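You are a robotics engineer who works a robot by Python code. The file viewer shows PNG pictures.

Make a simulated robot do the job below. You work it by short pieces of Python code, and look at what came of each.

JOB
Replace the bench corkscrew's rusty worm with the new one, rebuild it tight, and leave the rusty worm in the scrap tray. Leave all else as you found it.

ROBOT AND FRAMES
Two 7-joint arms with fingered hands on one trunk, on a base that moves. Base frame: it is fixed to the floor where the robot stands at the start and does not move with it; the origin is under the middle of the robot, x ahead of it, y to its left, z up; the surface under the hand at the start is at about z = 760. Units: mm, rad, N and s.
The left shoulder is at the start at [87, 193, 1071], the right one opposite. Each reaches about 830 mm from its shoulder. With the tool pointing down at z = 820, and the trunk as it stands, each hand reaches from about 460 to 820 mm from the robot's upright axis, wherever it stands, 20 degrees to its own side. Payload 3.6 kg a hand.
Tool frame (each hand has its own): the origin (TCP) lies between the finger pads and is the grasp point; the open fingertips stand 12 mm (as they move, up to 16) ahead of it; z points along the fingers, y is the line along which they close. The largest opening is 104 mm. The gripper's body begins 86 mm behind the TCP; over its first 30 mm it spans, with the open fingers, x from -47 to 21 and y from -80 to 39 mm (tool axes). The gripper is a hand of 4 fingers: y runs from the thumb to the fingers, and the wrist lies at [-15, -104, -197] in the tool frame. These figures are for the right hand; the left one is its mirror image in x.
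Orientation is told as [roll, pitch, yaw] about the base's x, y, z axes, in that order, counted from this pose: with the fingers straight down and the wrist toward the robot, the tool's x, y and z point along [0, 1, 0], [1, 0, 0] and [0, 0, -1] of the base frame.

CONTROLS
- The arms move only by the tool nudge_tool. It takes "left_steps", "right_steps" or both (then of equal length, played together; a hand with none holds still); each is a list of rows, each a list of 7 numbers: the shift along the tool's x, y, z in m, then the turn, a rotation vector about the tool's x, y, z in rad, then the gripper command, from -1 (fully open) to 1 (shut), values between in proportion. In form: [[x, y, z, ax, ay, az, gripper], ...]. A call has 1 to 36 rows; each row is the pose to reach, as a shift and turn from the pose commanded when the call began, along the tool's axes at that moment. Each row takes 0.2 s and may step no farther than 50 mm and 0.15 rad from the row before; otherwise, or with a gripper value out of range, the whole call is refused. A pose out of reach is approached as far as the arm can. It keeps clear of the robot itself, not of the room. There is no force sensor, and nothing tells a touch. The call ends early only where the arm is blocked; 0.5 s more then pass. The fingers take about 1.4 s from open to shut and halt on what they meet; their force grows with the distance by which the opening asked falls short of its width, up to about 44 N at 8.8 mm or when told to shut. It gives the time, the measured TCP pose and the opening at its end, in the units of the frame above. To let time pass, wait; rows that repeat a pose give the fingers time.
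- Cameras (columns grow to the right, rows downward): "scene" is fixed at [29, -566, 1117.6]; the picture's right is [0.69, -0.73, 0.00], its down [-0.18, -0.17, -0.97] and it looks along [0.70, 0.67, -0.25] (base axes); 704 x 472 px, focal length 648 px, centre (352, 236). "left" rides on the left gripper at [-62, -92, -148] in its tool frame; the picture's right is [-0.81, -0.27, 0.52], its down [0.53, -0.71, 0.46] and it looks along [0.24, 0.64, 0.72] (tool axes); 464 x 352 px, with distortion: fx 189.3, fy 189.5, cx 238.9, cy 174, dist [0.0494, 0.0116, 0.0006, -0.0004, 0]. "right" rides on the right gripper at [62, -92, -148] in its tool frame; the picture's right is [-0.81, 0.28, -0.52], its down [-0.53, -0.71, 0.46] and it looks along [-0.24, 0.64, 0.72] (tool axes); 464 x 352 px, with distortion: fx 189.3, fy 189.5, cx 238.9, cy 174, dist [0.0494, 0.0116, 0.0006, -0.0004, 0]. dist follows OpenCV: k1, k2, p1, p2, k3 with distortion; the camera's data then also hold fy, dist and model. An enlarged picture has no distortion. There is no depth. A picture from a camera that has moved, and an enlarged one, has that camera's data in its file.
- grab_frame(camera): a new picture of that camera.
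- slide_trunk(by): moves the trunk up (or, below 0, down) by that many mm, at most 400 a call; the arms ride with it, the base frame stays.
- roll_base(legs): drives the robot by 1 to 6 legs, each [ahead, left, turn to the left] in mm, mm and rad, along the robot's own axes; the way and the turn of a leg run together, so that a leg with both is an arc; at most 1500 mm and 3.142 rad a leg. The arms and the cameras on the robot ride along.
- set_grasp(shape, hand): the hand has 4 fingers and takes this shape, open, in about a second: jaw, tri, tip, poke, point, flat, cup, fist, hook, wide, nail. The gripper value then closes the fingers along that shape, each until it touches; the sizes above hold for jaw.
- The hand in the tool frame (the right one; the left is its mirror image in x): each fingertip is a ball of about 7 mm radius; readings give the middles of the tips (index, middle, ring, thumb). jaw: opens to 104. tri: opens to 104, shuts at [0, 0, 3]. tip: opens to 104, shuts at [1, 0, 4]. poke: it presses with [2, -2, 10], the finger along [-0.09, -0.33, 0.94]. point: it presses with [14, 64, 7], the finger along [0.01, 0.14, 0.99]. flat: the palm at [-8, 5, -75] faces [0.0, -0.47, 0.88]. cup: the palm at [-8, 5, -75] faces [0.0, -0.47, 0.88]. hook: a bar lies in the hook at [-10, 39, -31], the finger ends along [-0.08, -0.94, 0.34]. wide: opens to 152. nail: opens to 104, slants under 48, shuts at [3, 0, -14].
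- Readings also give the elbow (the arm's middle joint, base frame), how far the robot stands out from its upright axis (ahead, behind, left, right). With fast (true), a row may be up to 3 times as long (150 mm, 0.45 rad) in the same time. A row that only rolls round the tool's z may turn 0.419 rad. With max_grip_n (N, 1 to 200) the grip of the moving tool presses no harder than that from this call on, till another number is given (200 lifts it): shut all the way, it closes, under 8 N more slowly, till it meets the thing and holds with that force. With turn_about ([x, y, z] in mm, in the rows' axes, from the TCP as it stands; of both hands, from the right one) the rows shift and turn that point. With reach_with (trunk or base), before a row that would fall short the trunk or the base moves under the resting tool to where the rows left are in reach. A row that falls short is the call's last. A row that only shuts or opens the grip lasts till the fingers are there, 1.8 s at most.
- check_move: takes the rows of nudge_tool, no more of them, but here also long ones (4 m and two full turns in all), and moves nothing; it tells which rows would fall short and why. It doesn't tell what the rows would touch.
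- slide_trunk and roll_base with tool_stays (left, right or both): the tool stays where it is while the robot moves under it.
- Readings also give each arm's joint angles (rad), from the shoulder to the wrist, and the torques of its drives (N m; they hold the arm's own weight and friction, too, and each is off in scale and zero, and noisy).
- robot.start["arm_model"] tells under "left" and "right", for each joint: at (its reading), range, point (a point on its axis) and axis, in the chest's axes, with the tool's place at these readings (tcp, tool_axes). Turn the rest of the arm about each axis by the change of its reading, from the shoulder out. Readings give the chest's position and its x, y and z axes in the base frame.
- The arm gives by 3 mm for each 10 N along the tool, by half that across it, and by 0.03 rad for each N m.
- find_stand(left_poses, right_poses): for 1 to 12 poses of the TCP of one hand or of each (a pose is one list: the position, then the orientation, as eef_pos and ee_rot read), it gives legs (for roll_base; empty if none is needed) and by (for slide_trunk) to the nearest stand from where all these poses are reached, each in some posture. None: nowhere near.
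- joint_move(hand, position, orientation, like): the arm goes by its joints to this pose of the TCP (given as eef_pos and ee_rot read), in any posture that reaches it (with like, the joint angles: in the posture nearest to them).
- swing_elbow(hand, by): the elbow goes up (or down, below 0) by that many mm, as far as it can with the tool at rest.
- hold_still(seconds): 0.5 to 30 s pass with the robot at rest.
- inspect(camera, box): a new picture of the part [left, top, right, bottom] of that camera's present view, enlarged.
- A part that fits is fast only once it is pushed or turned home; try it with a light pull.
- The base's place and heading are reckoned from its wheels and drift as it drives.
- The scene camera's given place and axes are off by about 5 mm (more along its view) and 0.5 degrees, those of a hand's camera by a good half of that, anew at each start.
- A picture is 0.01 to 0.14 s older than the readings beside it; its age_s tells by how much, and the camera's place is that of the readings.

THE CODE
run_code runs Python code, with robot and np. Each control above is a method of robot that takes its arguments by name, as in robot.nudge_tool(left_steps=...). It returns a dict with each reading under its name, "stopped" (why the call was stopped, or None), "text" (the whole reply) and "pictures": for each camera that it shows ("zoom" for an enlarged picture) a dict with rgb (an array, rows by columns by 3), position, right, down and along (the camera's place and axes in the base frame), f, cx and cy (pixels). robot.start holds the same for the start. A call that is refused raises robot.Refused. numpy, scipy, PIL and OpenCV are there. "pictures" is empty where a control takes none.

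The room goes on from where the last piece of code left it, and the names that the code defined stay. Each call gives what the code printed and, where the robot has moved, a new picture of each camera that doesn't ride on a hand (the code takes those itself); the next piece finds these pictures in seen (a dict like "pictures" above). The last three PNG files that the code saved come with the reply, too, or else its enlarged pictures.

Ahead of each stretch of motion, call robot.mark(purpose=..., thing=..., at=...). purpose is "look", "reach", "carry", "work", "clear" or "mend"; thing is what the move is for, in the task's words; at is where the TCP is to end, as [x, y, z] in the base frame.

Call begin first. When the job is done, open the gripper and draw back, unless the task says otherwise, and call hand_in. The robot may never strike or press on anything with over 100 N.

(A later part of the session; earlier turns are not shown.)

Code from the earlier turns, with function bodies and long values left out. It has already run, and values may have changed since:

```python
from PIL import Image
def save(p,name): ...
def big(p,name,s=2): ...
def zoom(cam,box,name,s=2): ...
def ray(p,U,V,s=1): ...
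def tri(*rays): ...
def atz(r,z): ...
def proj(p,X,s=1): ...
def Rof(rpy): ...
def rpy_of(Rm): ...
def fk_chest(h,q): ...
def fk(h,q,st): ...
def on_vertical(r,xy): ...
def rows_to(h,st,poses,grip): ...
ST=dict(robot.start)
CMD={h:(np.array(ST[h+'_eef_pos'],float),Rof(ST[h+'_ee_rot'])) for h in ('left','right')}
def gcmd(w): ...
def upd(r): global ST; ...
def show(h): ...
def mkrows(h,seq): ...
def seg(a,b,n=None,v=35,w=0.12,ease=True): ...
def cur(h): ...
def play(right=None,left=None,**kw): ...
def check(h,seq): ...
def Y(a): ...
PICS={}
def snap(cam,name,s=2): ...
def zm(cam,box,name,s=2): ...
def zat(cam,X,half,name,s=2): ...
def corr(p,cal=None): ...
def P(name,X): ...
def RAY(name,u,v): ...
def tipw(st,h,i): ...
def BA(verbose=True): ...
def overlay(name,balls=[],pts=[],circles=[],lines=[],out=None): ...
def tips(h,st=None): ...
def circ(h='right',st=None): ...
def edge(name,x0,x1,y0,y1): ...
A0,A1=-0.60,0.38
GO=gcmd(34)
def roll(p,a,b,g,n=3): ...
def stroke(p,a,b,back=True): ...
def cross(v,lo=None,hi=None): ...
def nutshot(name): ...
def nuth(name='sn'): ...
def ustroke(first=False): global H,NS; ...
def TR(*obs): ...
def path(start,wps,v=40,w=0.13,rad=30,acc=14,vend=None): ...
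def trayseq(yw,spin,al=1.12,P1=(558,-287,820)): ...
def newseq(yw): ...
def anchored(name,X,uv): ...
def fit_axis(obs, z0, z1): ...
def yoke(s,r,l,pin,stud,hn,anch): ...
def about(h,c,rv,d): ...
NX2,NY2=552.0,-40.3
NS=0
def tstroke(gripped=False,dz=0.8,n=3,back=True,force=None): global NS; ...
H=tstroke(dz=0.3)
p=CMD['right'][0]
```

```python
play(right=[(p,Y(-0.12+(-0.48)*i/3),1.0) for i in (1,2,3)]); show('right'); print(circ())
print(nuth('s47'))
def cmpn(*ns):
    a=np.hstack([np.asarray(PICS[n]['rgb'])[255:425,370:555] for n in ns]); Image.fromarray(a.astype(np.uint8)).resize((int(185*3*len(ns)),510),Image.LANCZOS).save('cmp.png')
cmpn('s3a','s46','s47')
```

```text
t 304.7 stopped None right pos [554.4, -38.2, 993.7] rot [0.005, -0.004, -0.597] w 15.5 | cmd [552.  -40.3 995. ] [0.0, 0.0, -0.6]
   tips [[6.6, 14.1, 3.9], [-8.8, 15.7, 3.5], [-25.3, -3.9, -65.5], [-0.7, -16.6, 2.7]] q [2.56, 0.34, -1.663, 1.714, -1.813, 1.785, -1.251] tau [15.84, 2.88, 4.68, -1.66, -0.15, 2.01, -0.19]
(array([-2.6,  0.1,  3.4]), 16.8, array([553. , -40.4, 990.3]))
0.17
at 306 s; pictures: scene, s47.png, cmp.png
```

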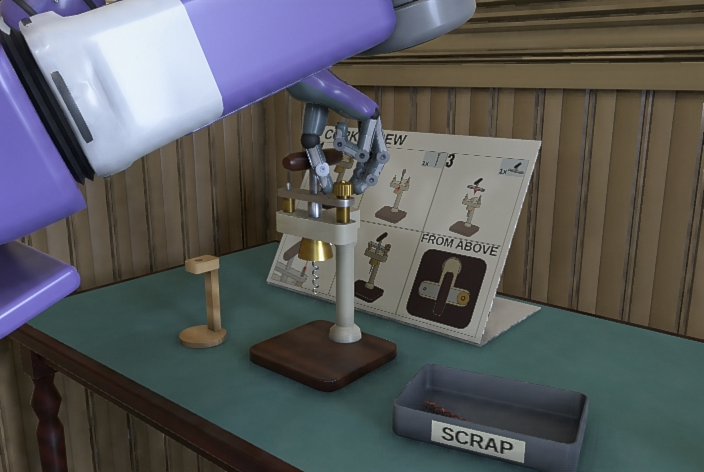

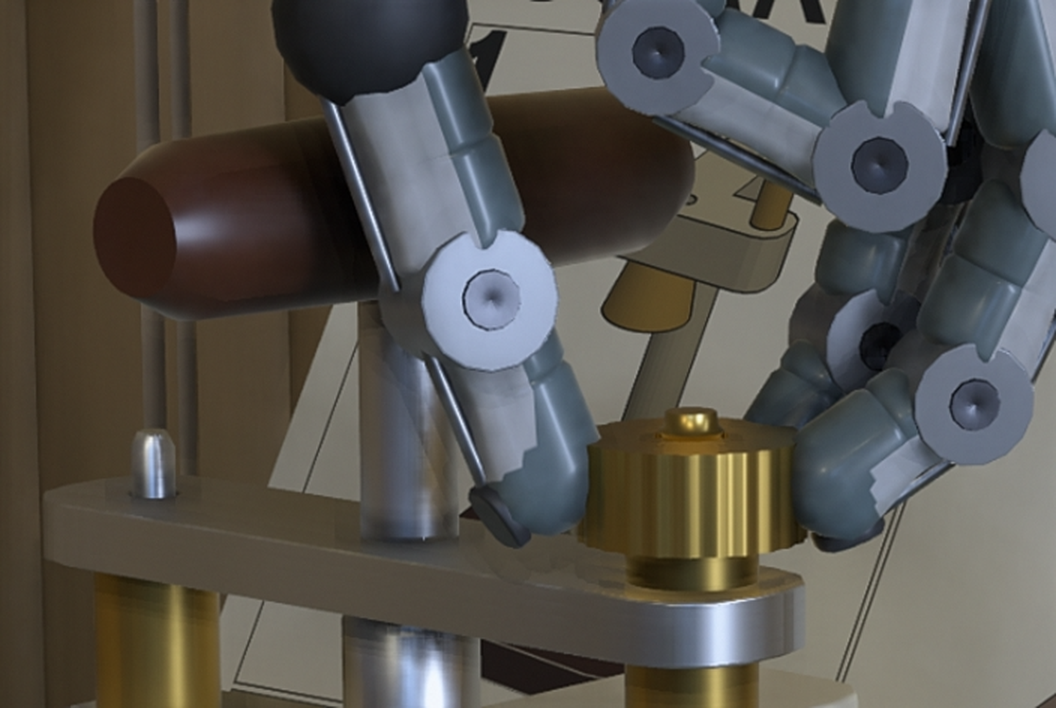

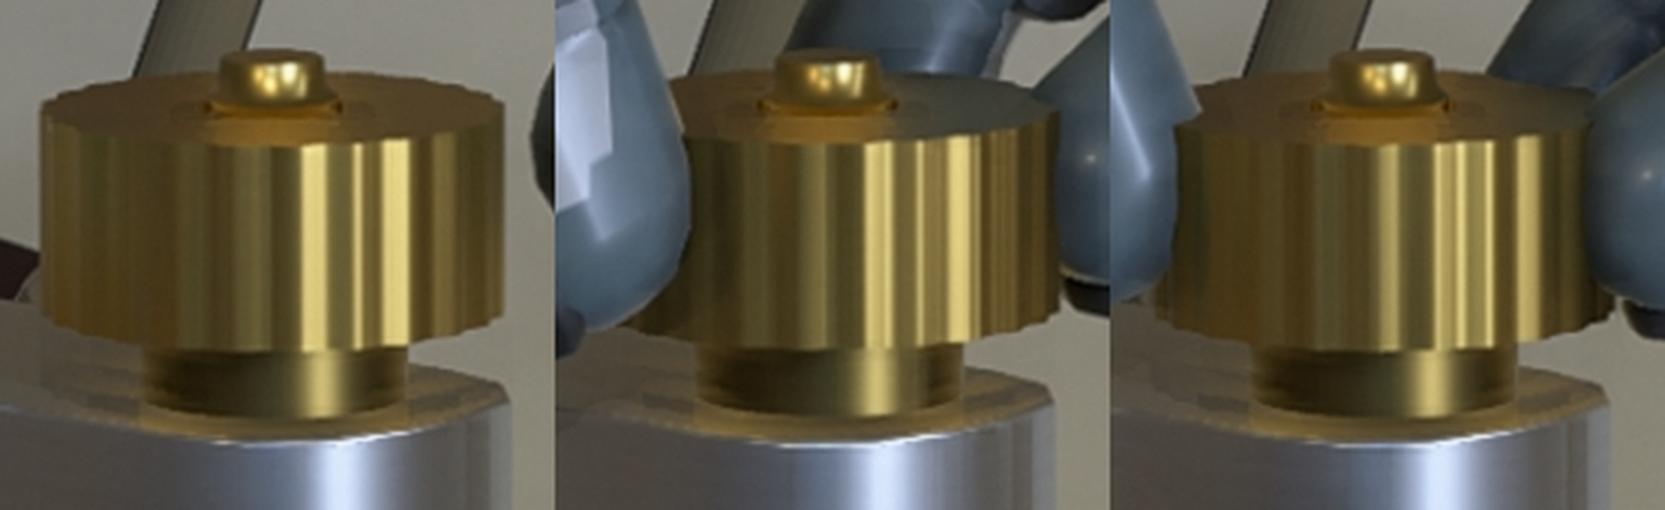

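```python
p=np.array([NX2,NY2,994.6])
play(right=[(p,Y(A0),GO)]+roll(p,A0,A1,GO)); print(nuth('k1'))
play(right=[(p,Y(A1),1.0)]+[(p,Y(A1-0.5*i/3),1.0) for i in (1,2,3)],max_grip_n=28); show('right'); print(circ())
print(nuth('k2')); cmpn('s47','k1','k2')
```

```text
0.11
t 313.9 stopped None right pos [553.5, -40.1, 993.4] rot [0.004, -0.004, -0.118] w 17.3 | cmd [552.  -40.3 994.6] [0.0, 0.0, -0.12]
   tips [[9.1, 15.2, 4.4], [-10.3, 15.9, 4.7], [-25.8, -5.0, -65.5], [-0.8, -16.9, 1.6]] q [2.522, 0.504, -1.614, 1.857, -1.881, 1.534, -1.67] tau [16.34, 0.35, 6.52, -2.58, -1.12, 0.18, 0.04]
(array([-1.1,  0.8,  3.6]), 17.7, array([554.2, -41.3, 989.8]))
0.06
at 315 s; pictures: scene, k1.png, k2.png, cmp.png
```

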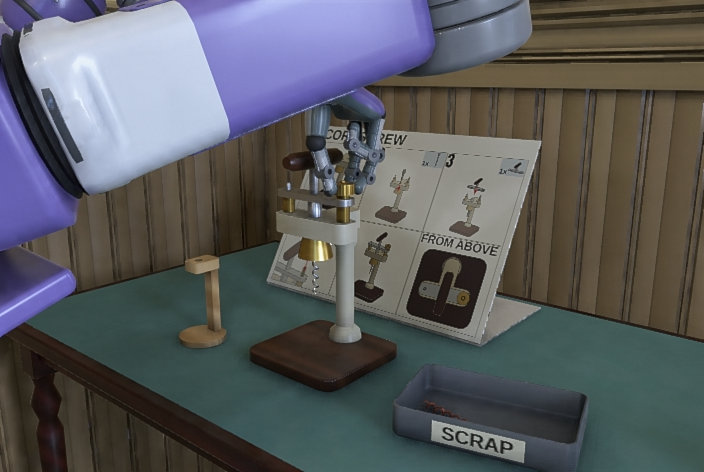

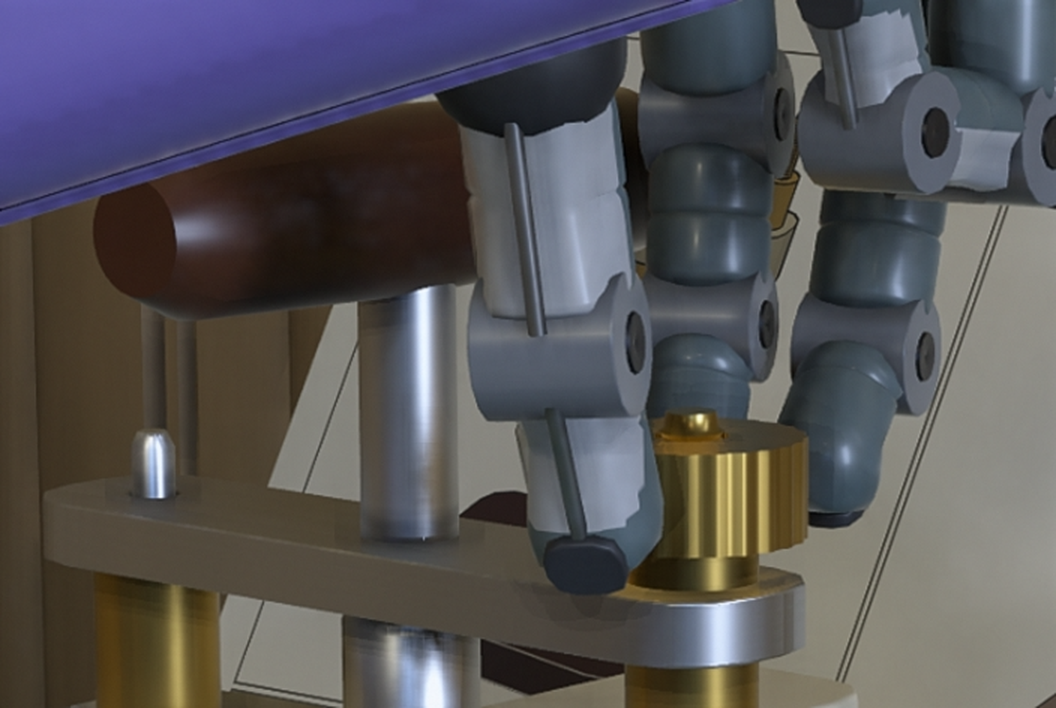

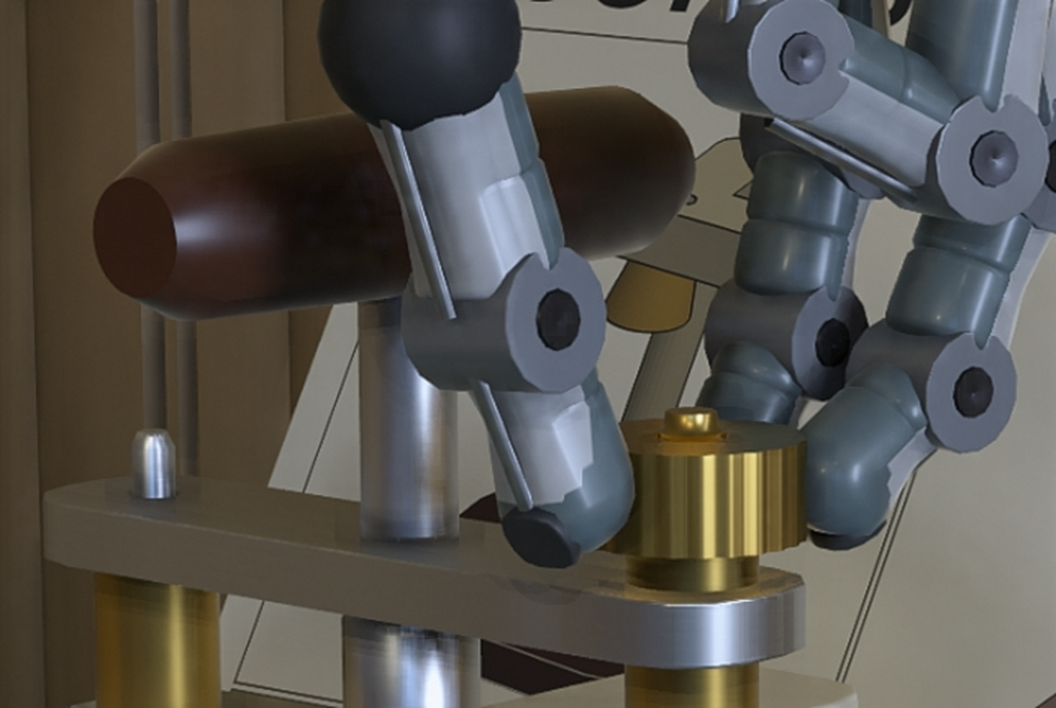

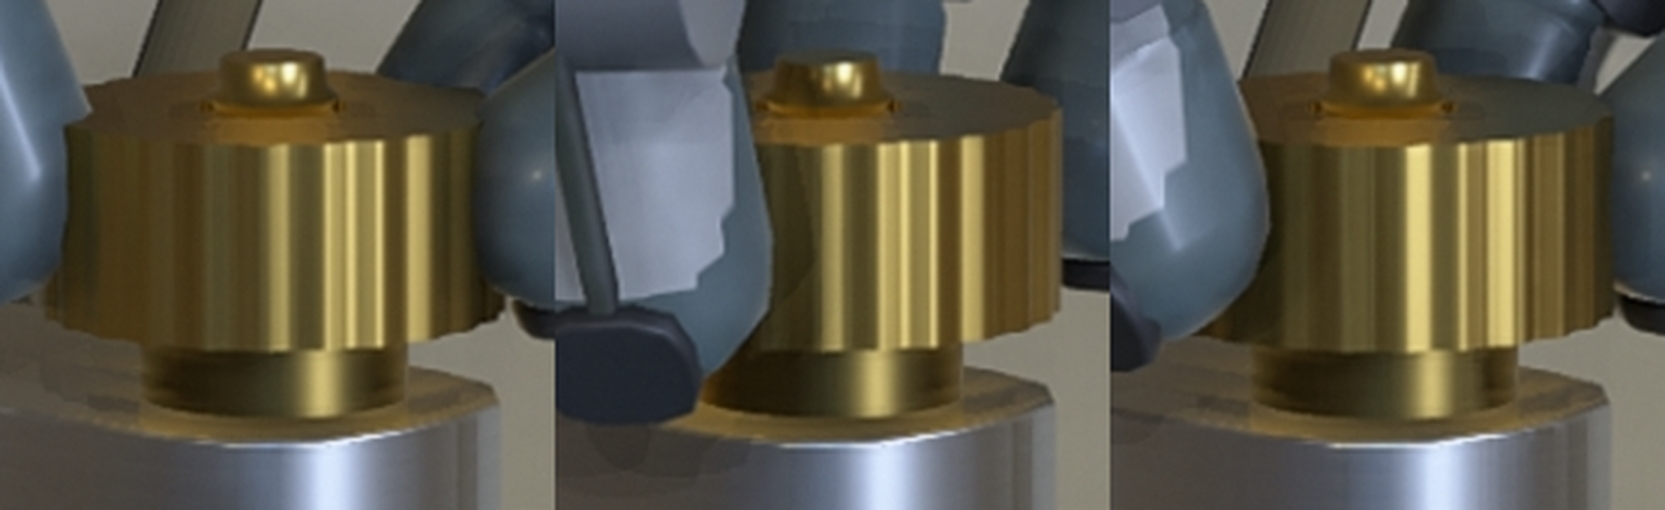

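```python
play(right=[(p,Y(-0.24),1.0),(p,Y(-0.34),1.0)]); show('right'); print(circ()); print(nuth('k3'))
play(right=[(p,Y(-0.45),1.0),(p,Y(-0.55),1.0)]); show('right'); print(circ()); print(nuth('k4'))
cmpn('k2','k3','k4')
```

```text
t 317.7 stopped None right pos [553.5, -40.5, 993.6] rot [0.002, 0.0, -0.343] w 15.9 | cmd [552.  -40.3 994.6] [0.0, 0.0, -0.34]
   tips [[9.1, 15.2, 4.4], [-7.4, 15.6, 3.5], [-24.7, -4.1, -66.2], [-0.2, -16.6, 1.8]] q [2.536, 0.429, -1.632, 1.805, -1.866, 1.665, -1.47] tau [16.95, -1.15, 7.53, -1.49, -0.52, -0.27, 0.22]
(array([0.5, 0.5, 3.2]), 17.1, array([554.1, -40.2, 990.4]))
0.08
t 320.2 stopped None right pos [553.8, -40.1, 993.3] rot [0.007, 0.001, -0.546] w 16.8 | cmd [552.  -40.3 994.6] [0.0, 0.0, -0.55]
   tips [[7.3, 15.8, 4.7], [-11.0, 14.3, 3.0], [-24.7, -4.1, -66.2], [1.6, -16.6, 2.1]] q [2.564, 0.363, -1.663, 1.74, -1.819, 1.754, -1.29] tau [15.95, 0.53, 6.07, -1.1, -0.25, 1.01, 0.03]
(array([-0.7,  0.5,  3.3]), 17.2, array([553.9, -40.9, 990. ]))
0.03
at 321 s; pictures: scene, k3.png, k4.png, cmp.png
```

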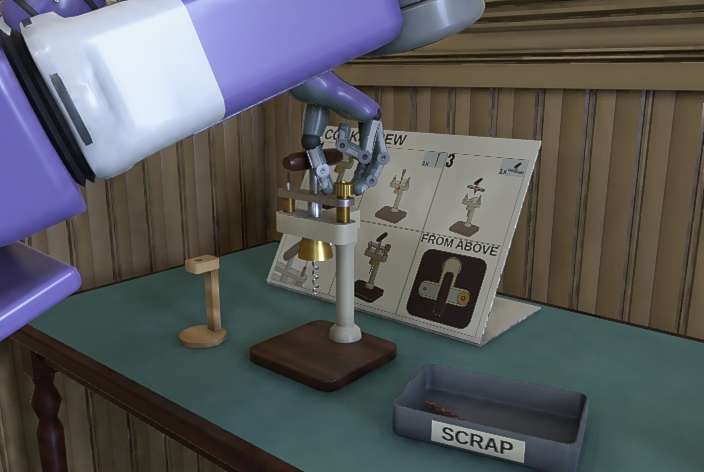

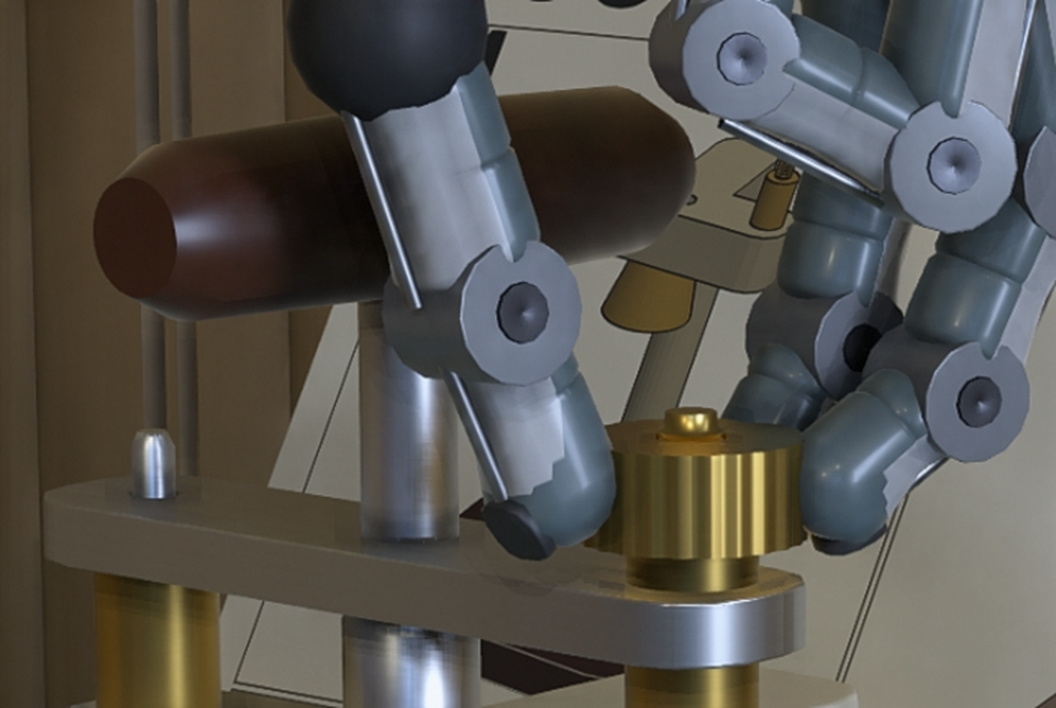

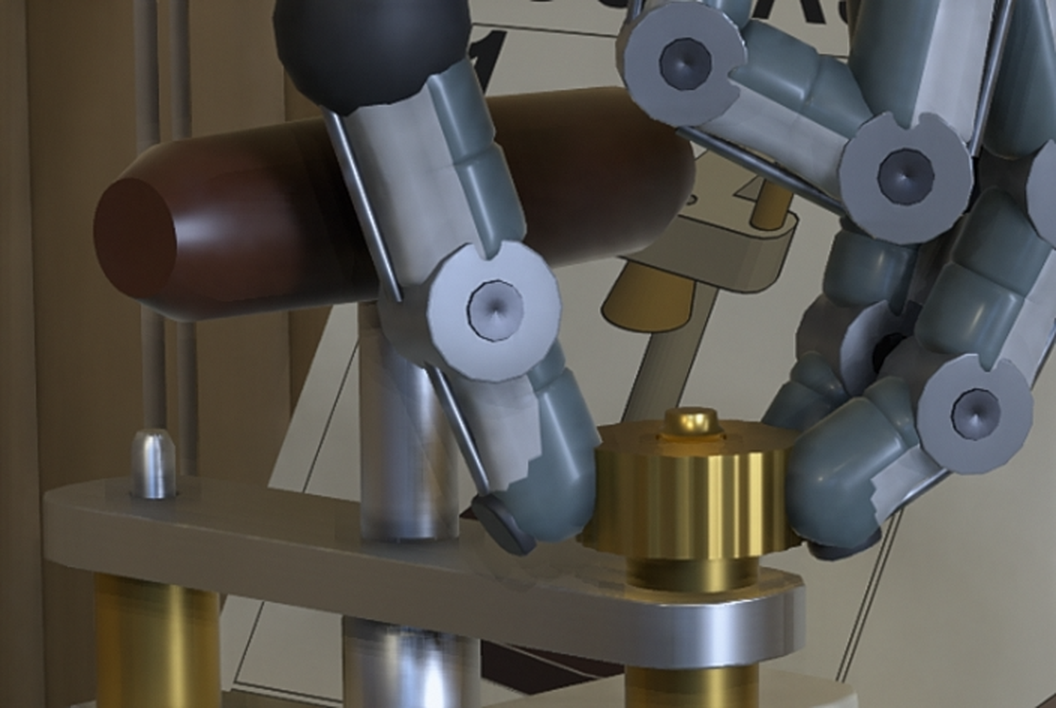

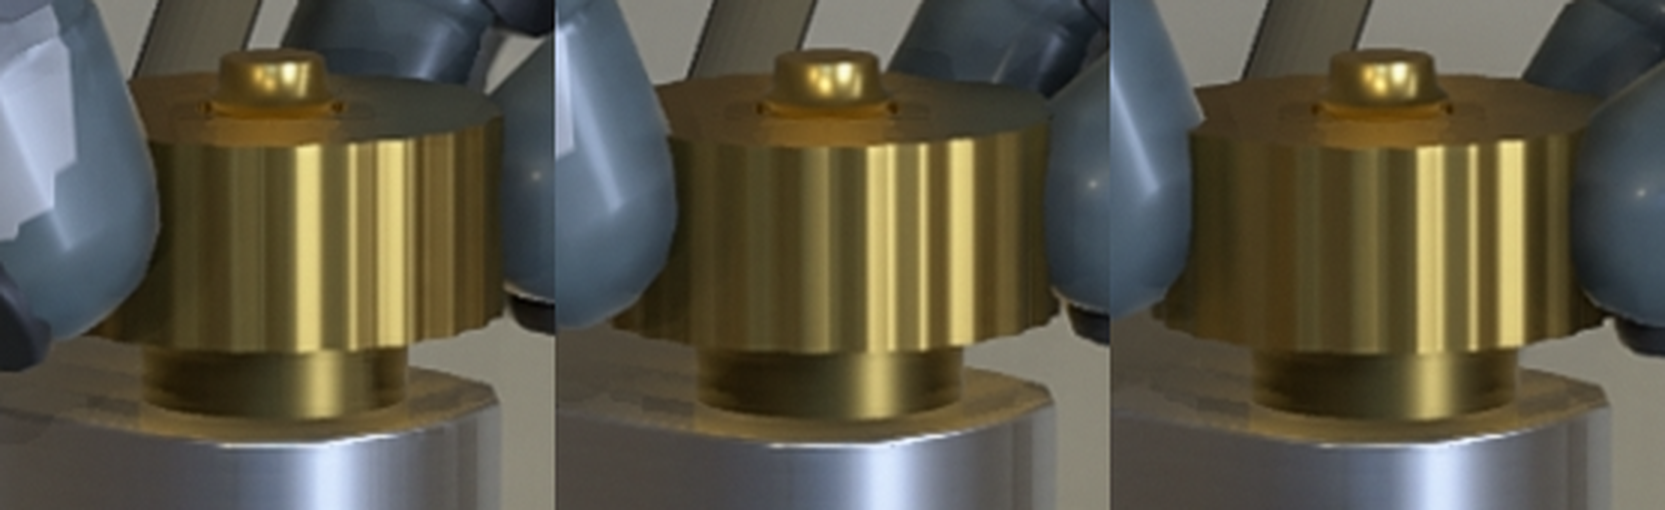

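```python
play(right=[(p,Y(-0.55),GO)]+roll(p,-0.55,A1,GO)); print(nuth('k5'))
play(right=[(p,Y(A1),1.0)]+[(p,Y(A1-0.5*i/3),1.0) for i in (1,2,3)],max_grip_n=28); show('right'); print(circ())
print(nuth('k6')); cmpn('k4','k5','k6')
```

```text
0.06
t 329.4 stopped None right pos [551.8, -40.8, 992.5] rot [0.001, -0.006, -0.119] w 16.3 | cmd [552.  -40.3 994.6] [0.0, 0.0, -0.12]
   tips [[9.9, 14.7, 4.3], [-9.3, 15.7, 1.8], [-25.3, -5.0, -65.4], [-2.7, -17.1, 2.7]] q [2.534, 0.504, -1.623, 1.855, -1.874, 1.532, -1.672] tau [14.9, 1.8, 5.34, -2.23, -1.4, 0.62, 0.15]
(array([-0.5,  0.4,  2.9]), 17.7, array([552.2, -41.3, 989.6]))
-0.09
at 330 s; pictures: scene, k5.png, k6.png, cmp.png
```

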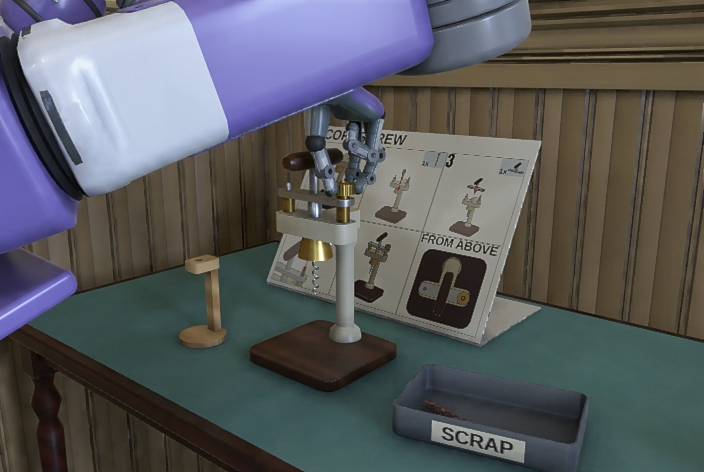

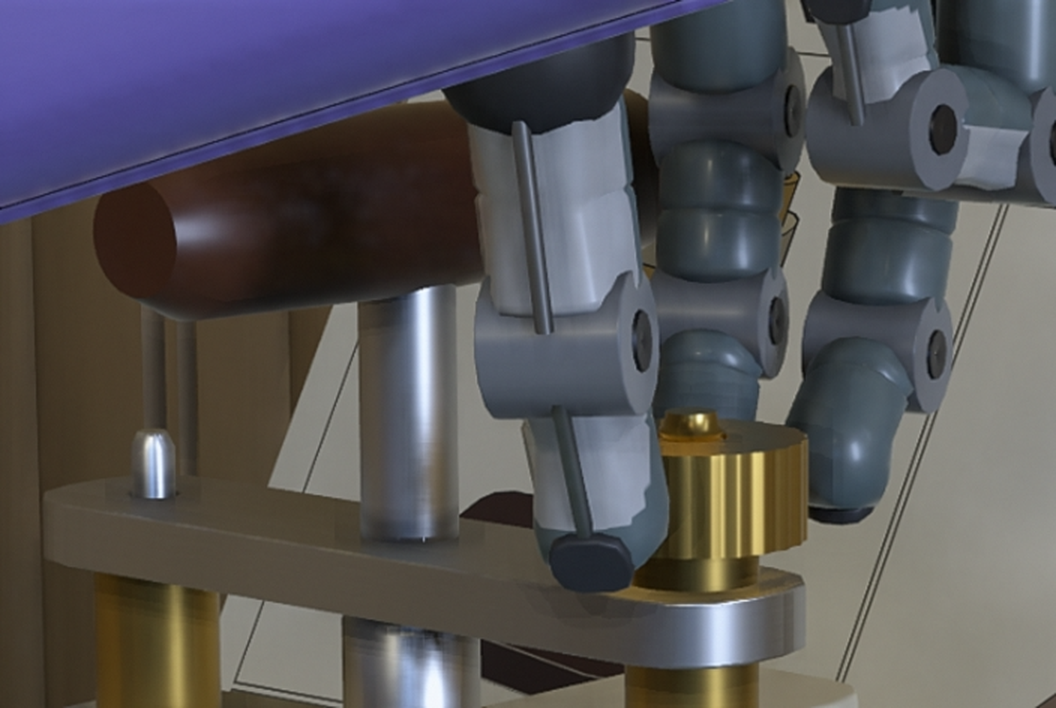

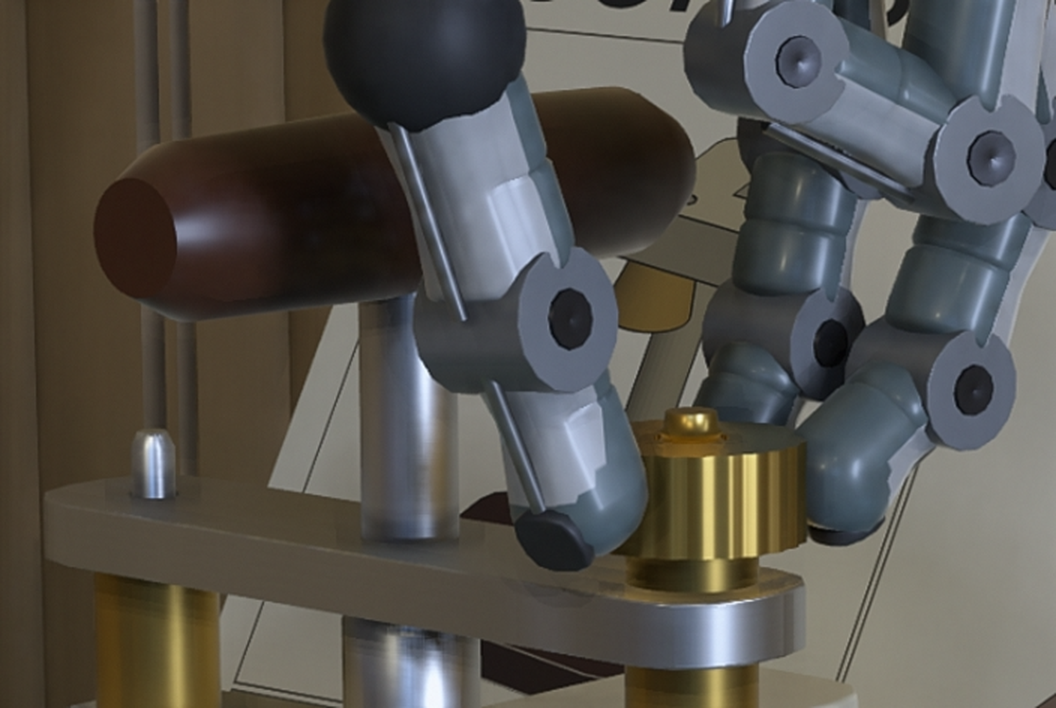

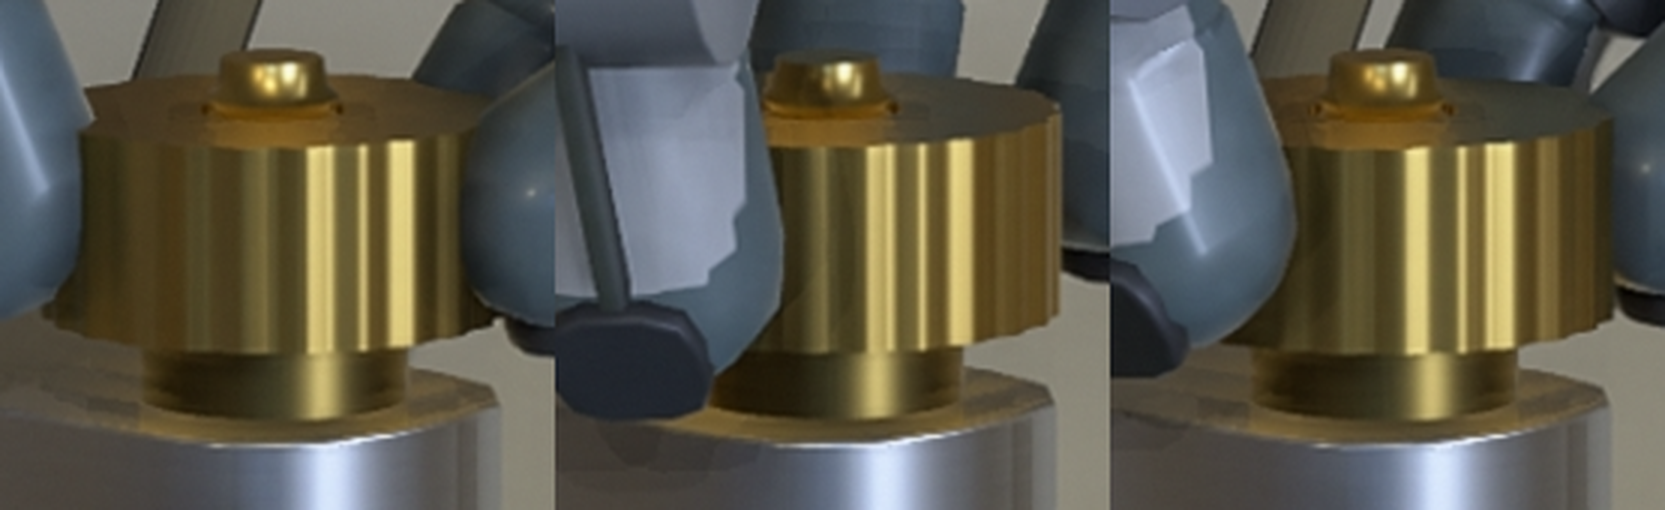

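```python
play(right=[(p,Y(-0.12-0.43*i/3),1.0) for i in (1,2,3)]); show('right'); print(circ()); print(nuth('k7'))
play(right=[(p,Y(-0.55),gcmd(36))]); print(nuth('k8'))
# tooth count from the picture of the nut on the table
from scipy.ndimage import map_coordinates
pic=PICS['r10m']; im=np.asarray(pic['rgb']).astype(float); yl=im[...,0]-im[...,2]
C=atz(RAY('r10m',479,337),777.5); th=np.linspace(0,2*np.pi,360,endpoint=False); prof=[]
for t in th:
    uv=np.array([(P('r10m',C+r*np.array([np.cos(t),np.sin(t),0]))+0.5)/2-0.5 for r in np.linspace(11.5,15,12)])
    prof.append(map_coordinates(yl,[uv[:,1],uv[:,0]],order=1).mean())
F=np.abs(np.fft.rfft(prof)); print('teeth',10+np.argmax(F[10:50]))
for n in ('s3a','s46','s47','k1','k2','k3','k4','k5','k6','k7','k8'):
    a=np.asarray(PICS[n]['rgb']).astype(float).sum(2)
    print(n, 'top edge',round(cross(a[292:312,465:500].mean(1)),2),'bottom',round(cross(a[362:380,465:495].mean(1)),2))
cmpn('k5','k7','k8')
```

```text
t 333.6 stopped None right pos [552.3, -40.7, 992.3] rot [0.002, -0.002, -0.543] w 15.5 | cmd [552.  -40.3 994.6] [0.0, 0.0, -0.55]
   tips [[10.0, 14.2, 2.5], [-7.1, 17.0, 3.8], [-25.3, -5.0, -65.4], [-3.1, -17.0, 1.7]] q [2.552, 0.36, -1.651, 1.737, -1.831, 1.768, -1.3] tau [15.06, 1.79, 4.93, -2.25, -0.74, 1.22, 0.23]
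(array([-1. ,  0.5,  2.7]), 17.6, array([552.2, -41.8, 989.6]))
-0.12
-0.05
teeth 24
s3a top edge 10.08 bottom 9.24
s46 top edge 9.51 bottom 7.33
s47 top edge 9.67 bottom 8.09
k1 top edge 9.65 bottom 7.97
k2 top edge 10.18 bottom 9.35
k3 top edge 10.3 bottom 9.13
k4 top edge 10.64 bottom 9.53
k5 top edge 10.31 bottom 8.94
k6 top edge 10.9 bottom 10.35
k7 top edge 11.1 bottom 10.56
k8 top edge 10.4 bottom 9.34
at 338 s; pictures: scene, k7.png, k8.png, cmp.png
```

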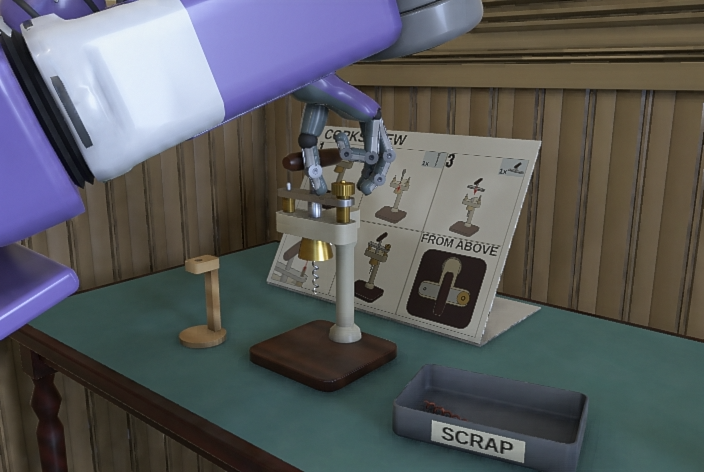

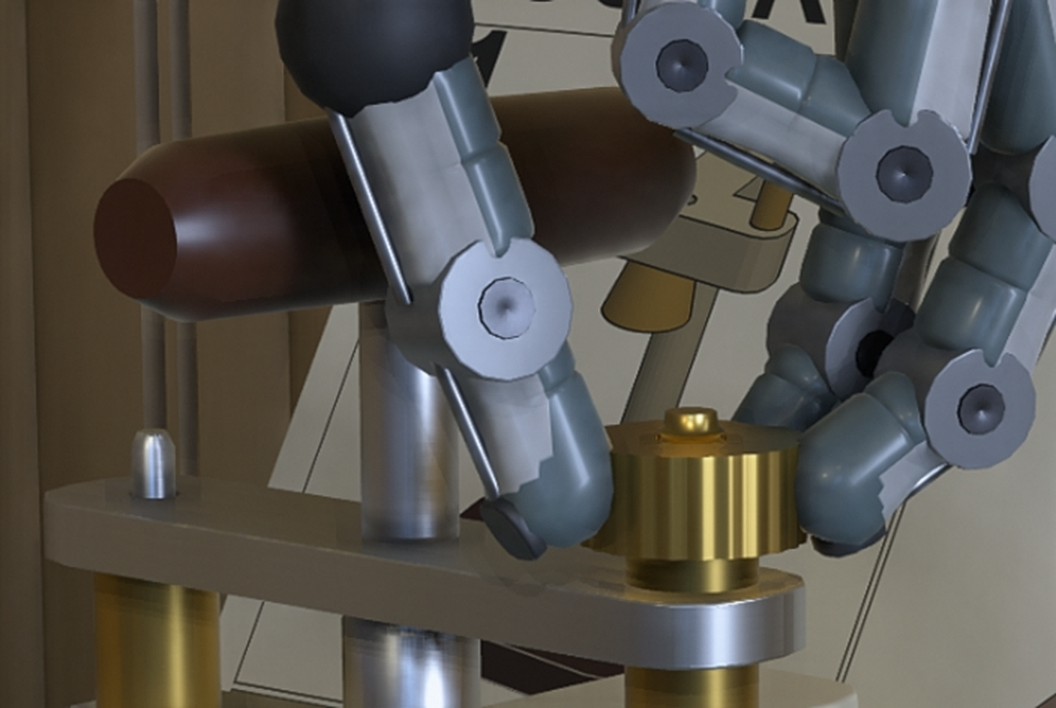

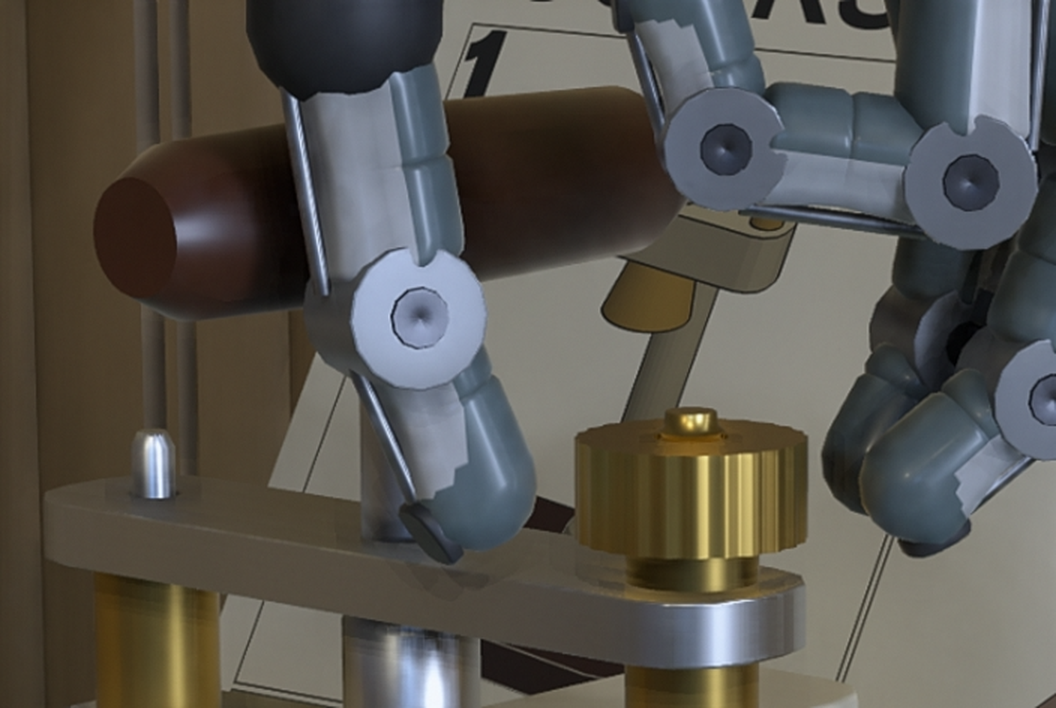

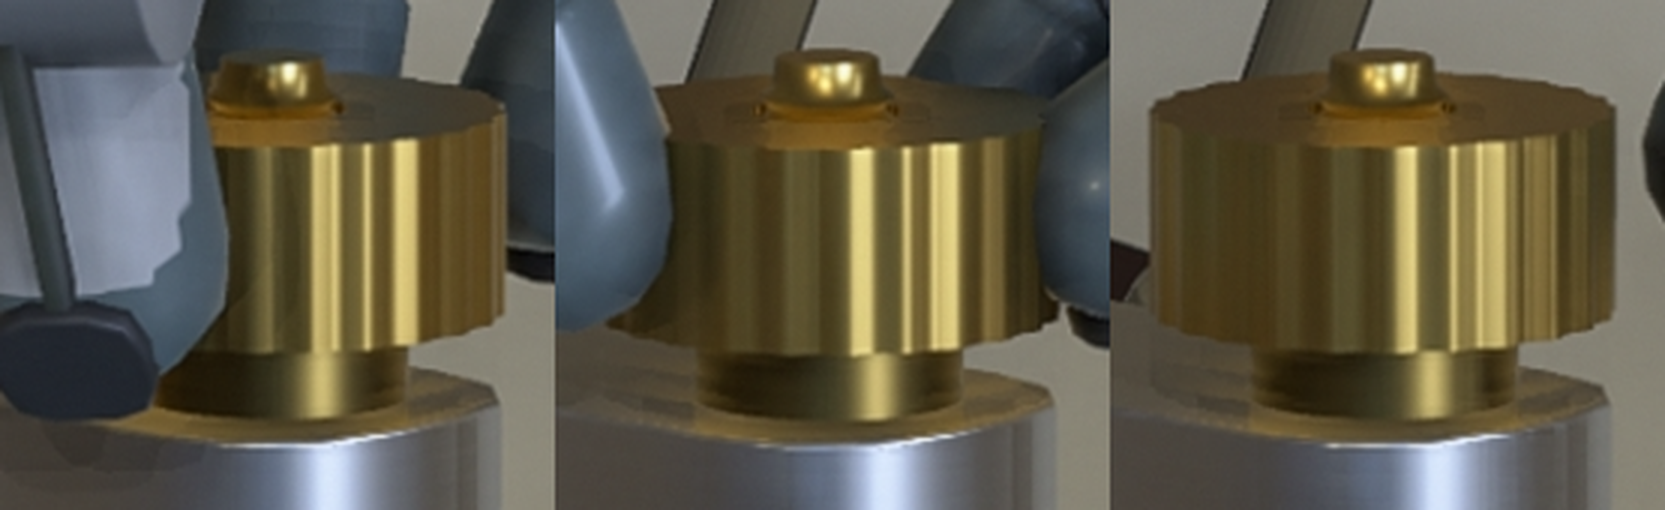

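```python
robot.mark(purpose='clear',thing='brass nut of the corkscrew',at=[450,-190,1110])
play(right=path(cur('right'),[((552,-42,1062),Y(-0.5),gcmd(40)),((460,-180,1110),Y(-0.2),-1)],v=40,rad=20,acc=11),max_grip_n=200); show('right')
zm('scene',[230,140,410,400],'fin1',1.5); snap('right','fin2'); zat('left',(548,-60,900),75,'fin3')
```

```text
t 340.7 stopped None right pos [459.4, -181.3, 1110.6] rot [-0.003, -0.003, -0.2] w 97.1 | cmd [ 460. -180. 1110.] [0.0, 0.0, -0.2]
   tips [[8.6, 58.7, 3.1], [-8.8, 59.6, 3.8], [-25.1, -7.5, -55.2], [0.8, -59.2, 2.1]] q [2.777, 0.92, -1.431, 2.07, -1.583, 1.792, -1.843] tau [10.03, -3.01, 4.54, -2.92, -0.6, -0.25, 0.16]
at 344 s; pictures: scene, fin1.png, fin2.png, fin3.png
```

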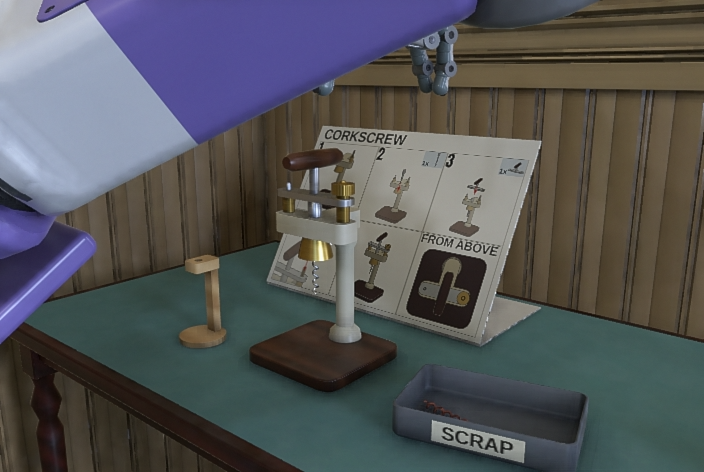

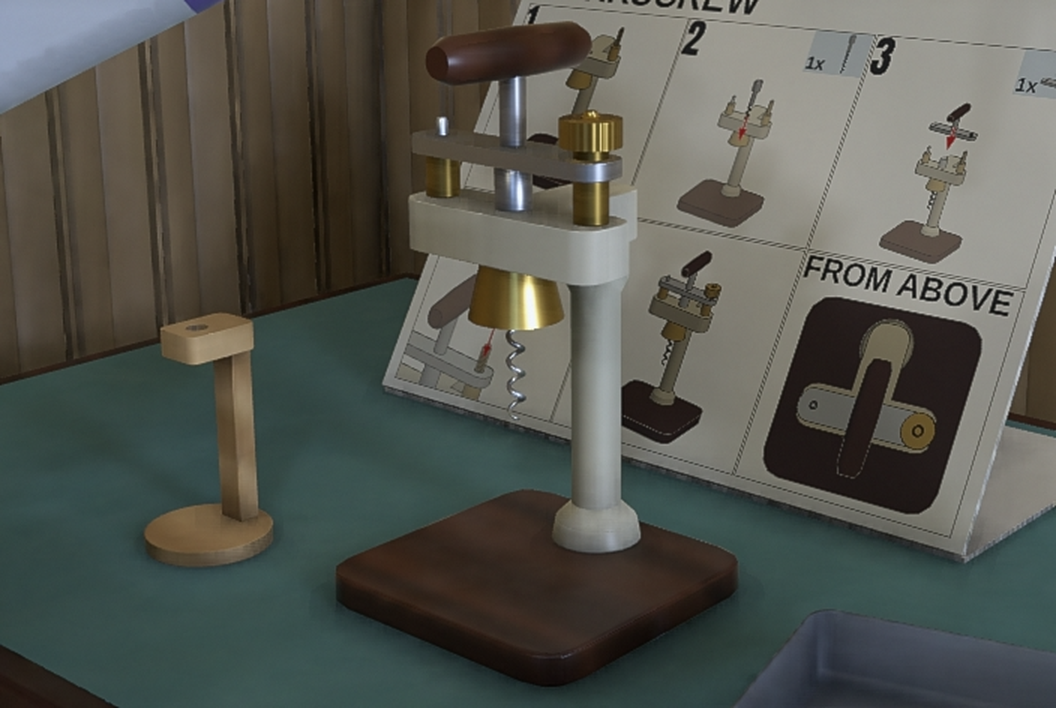

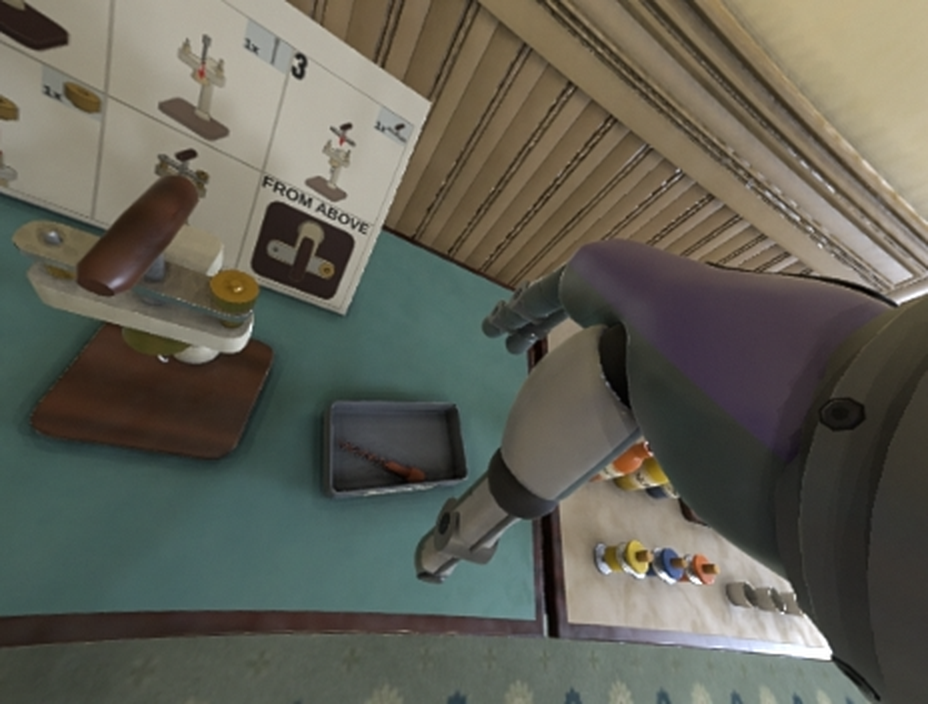

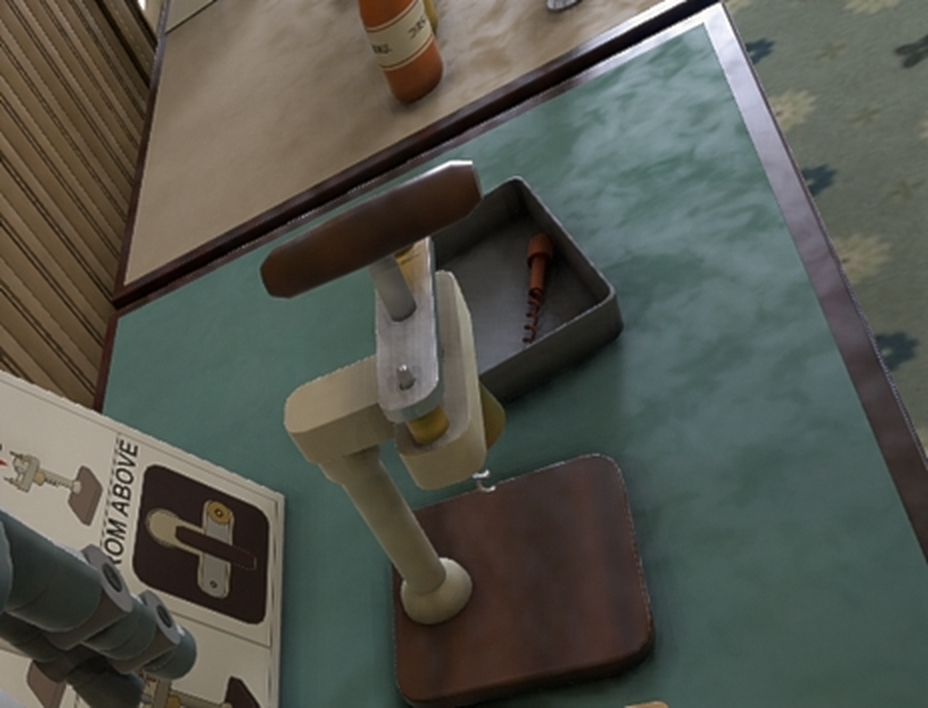

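Request:
hand_in()

```text
Handed in.
```

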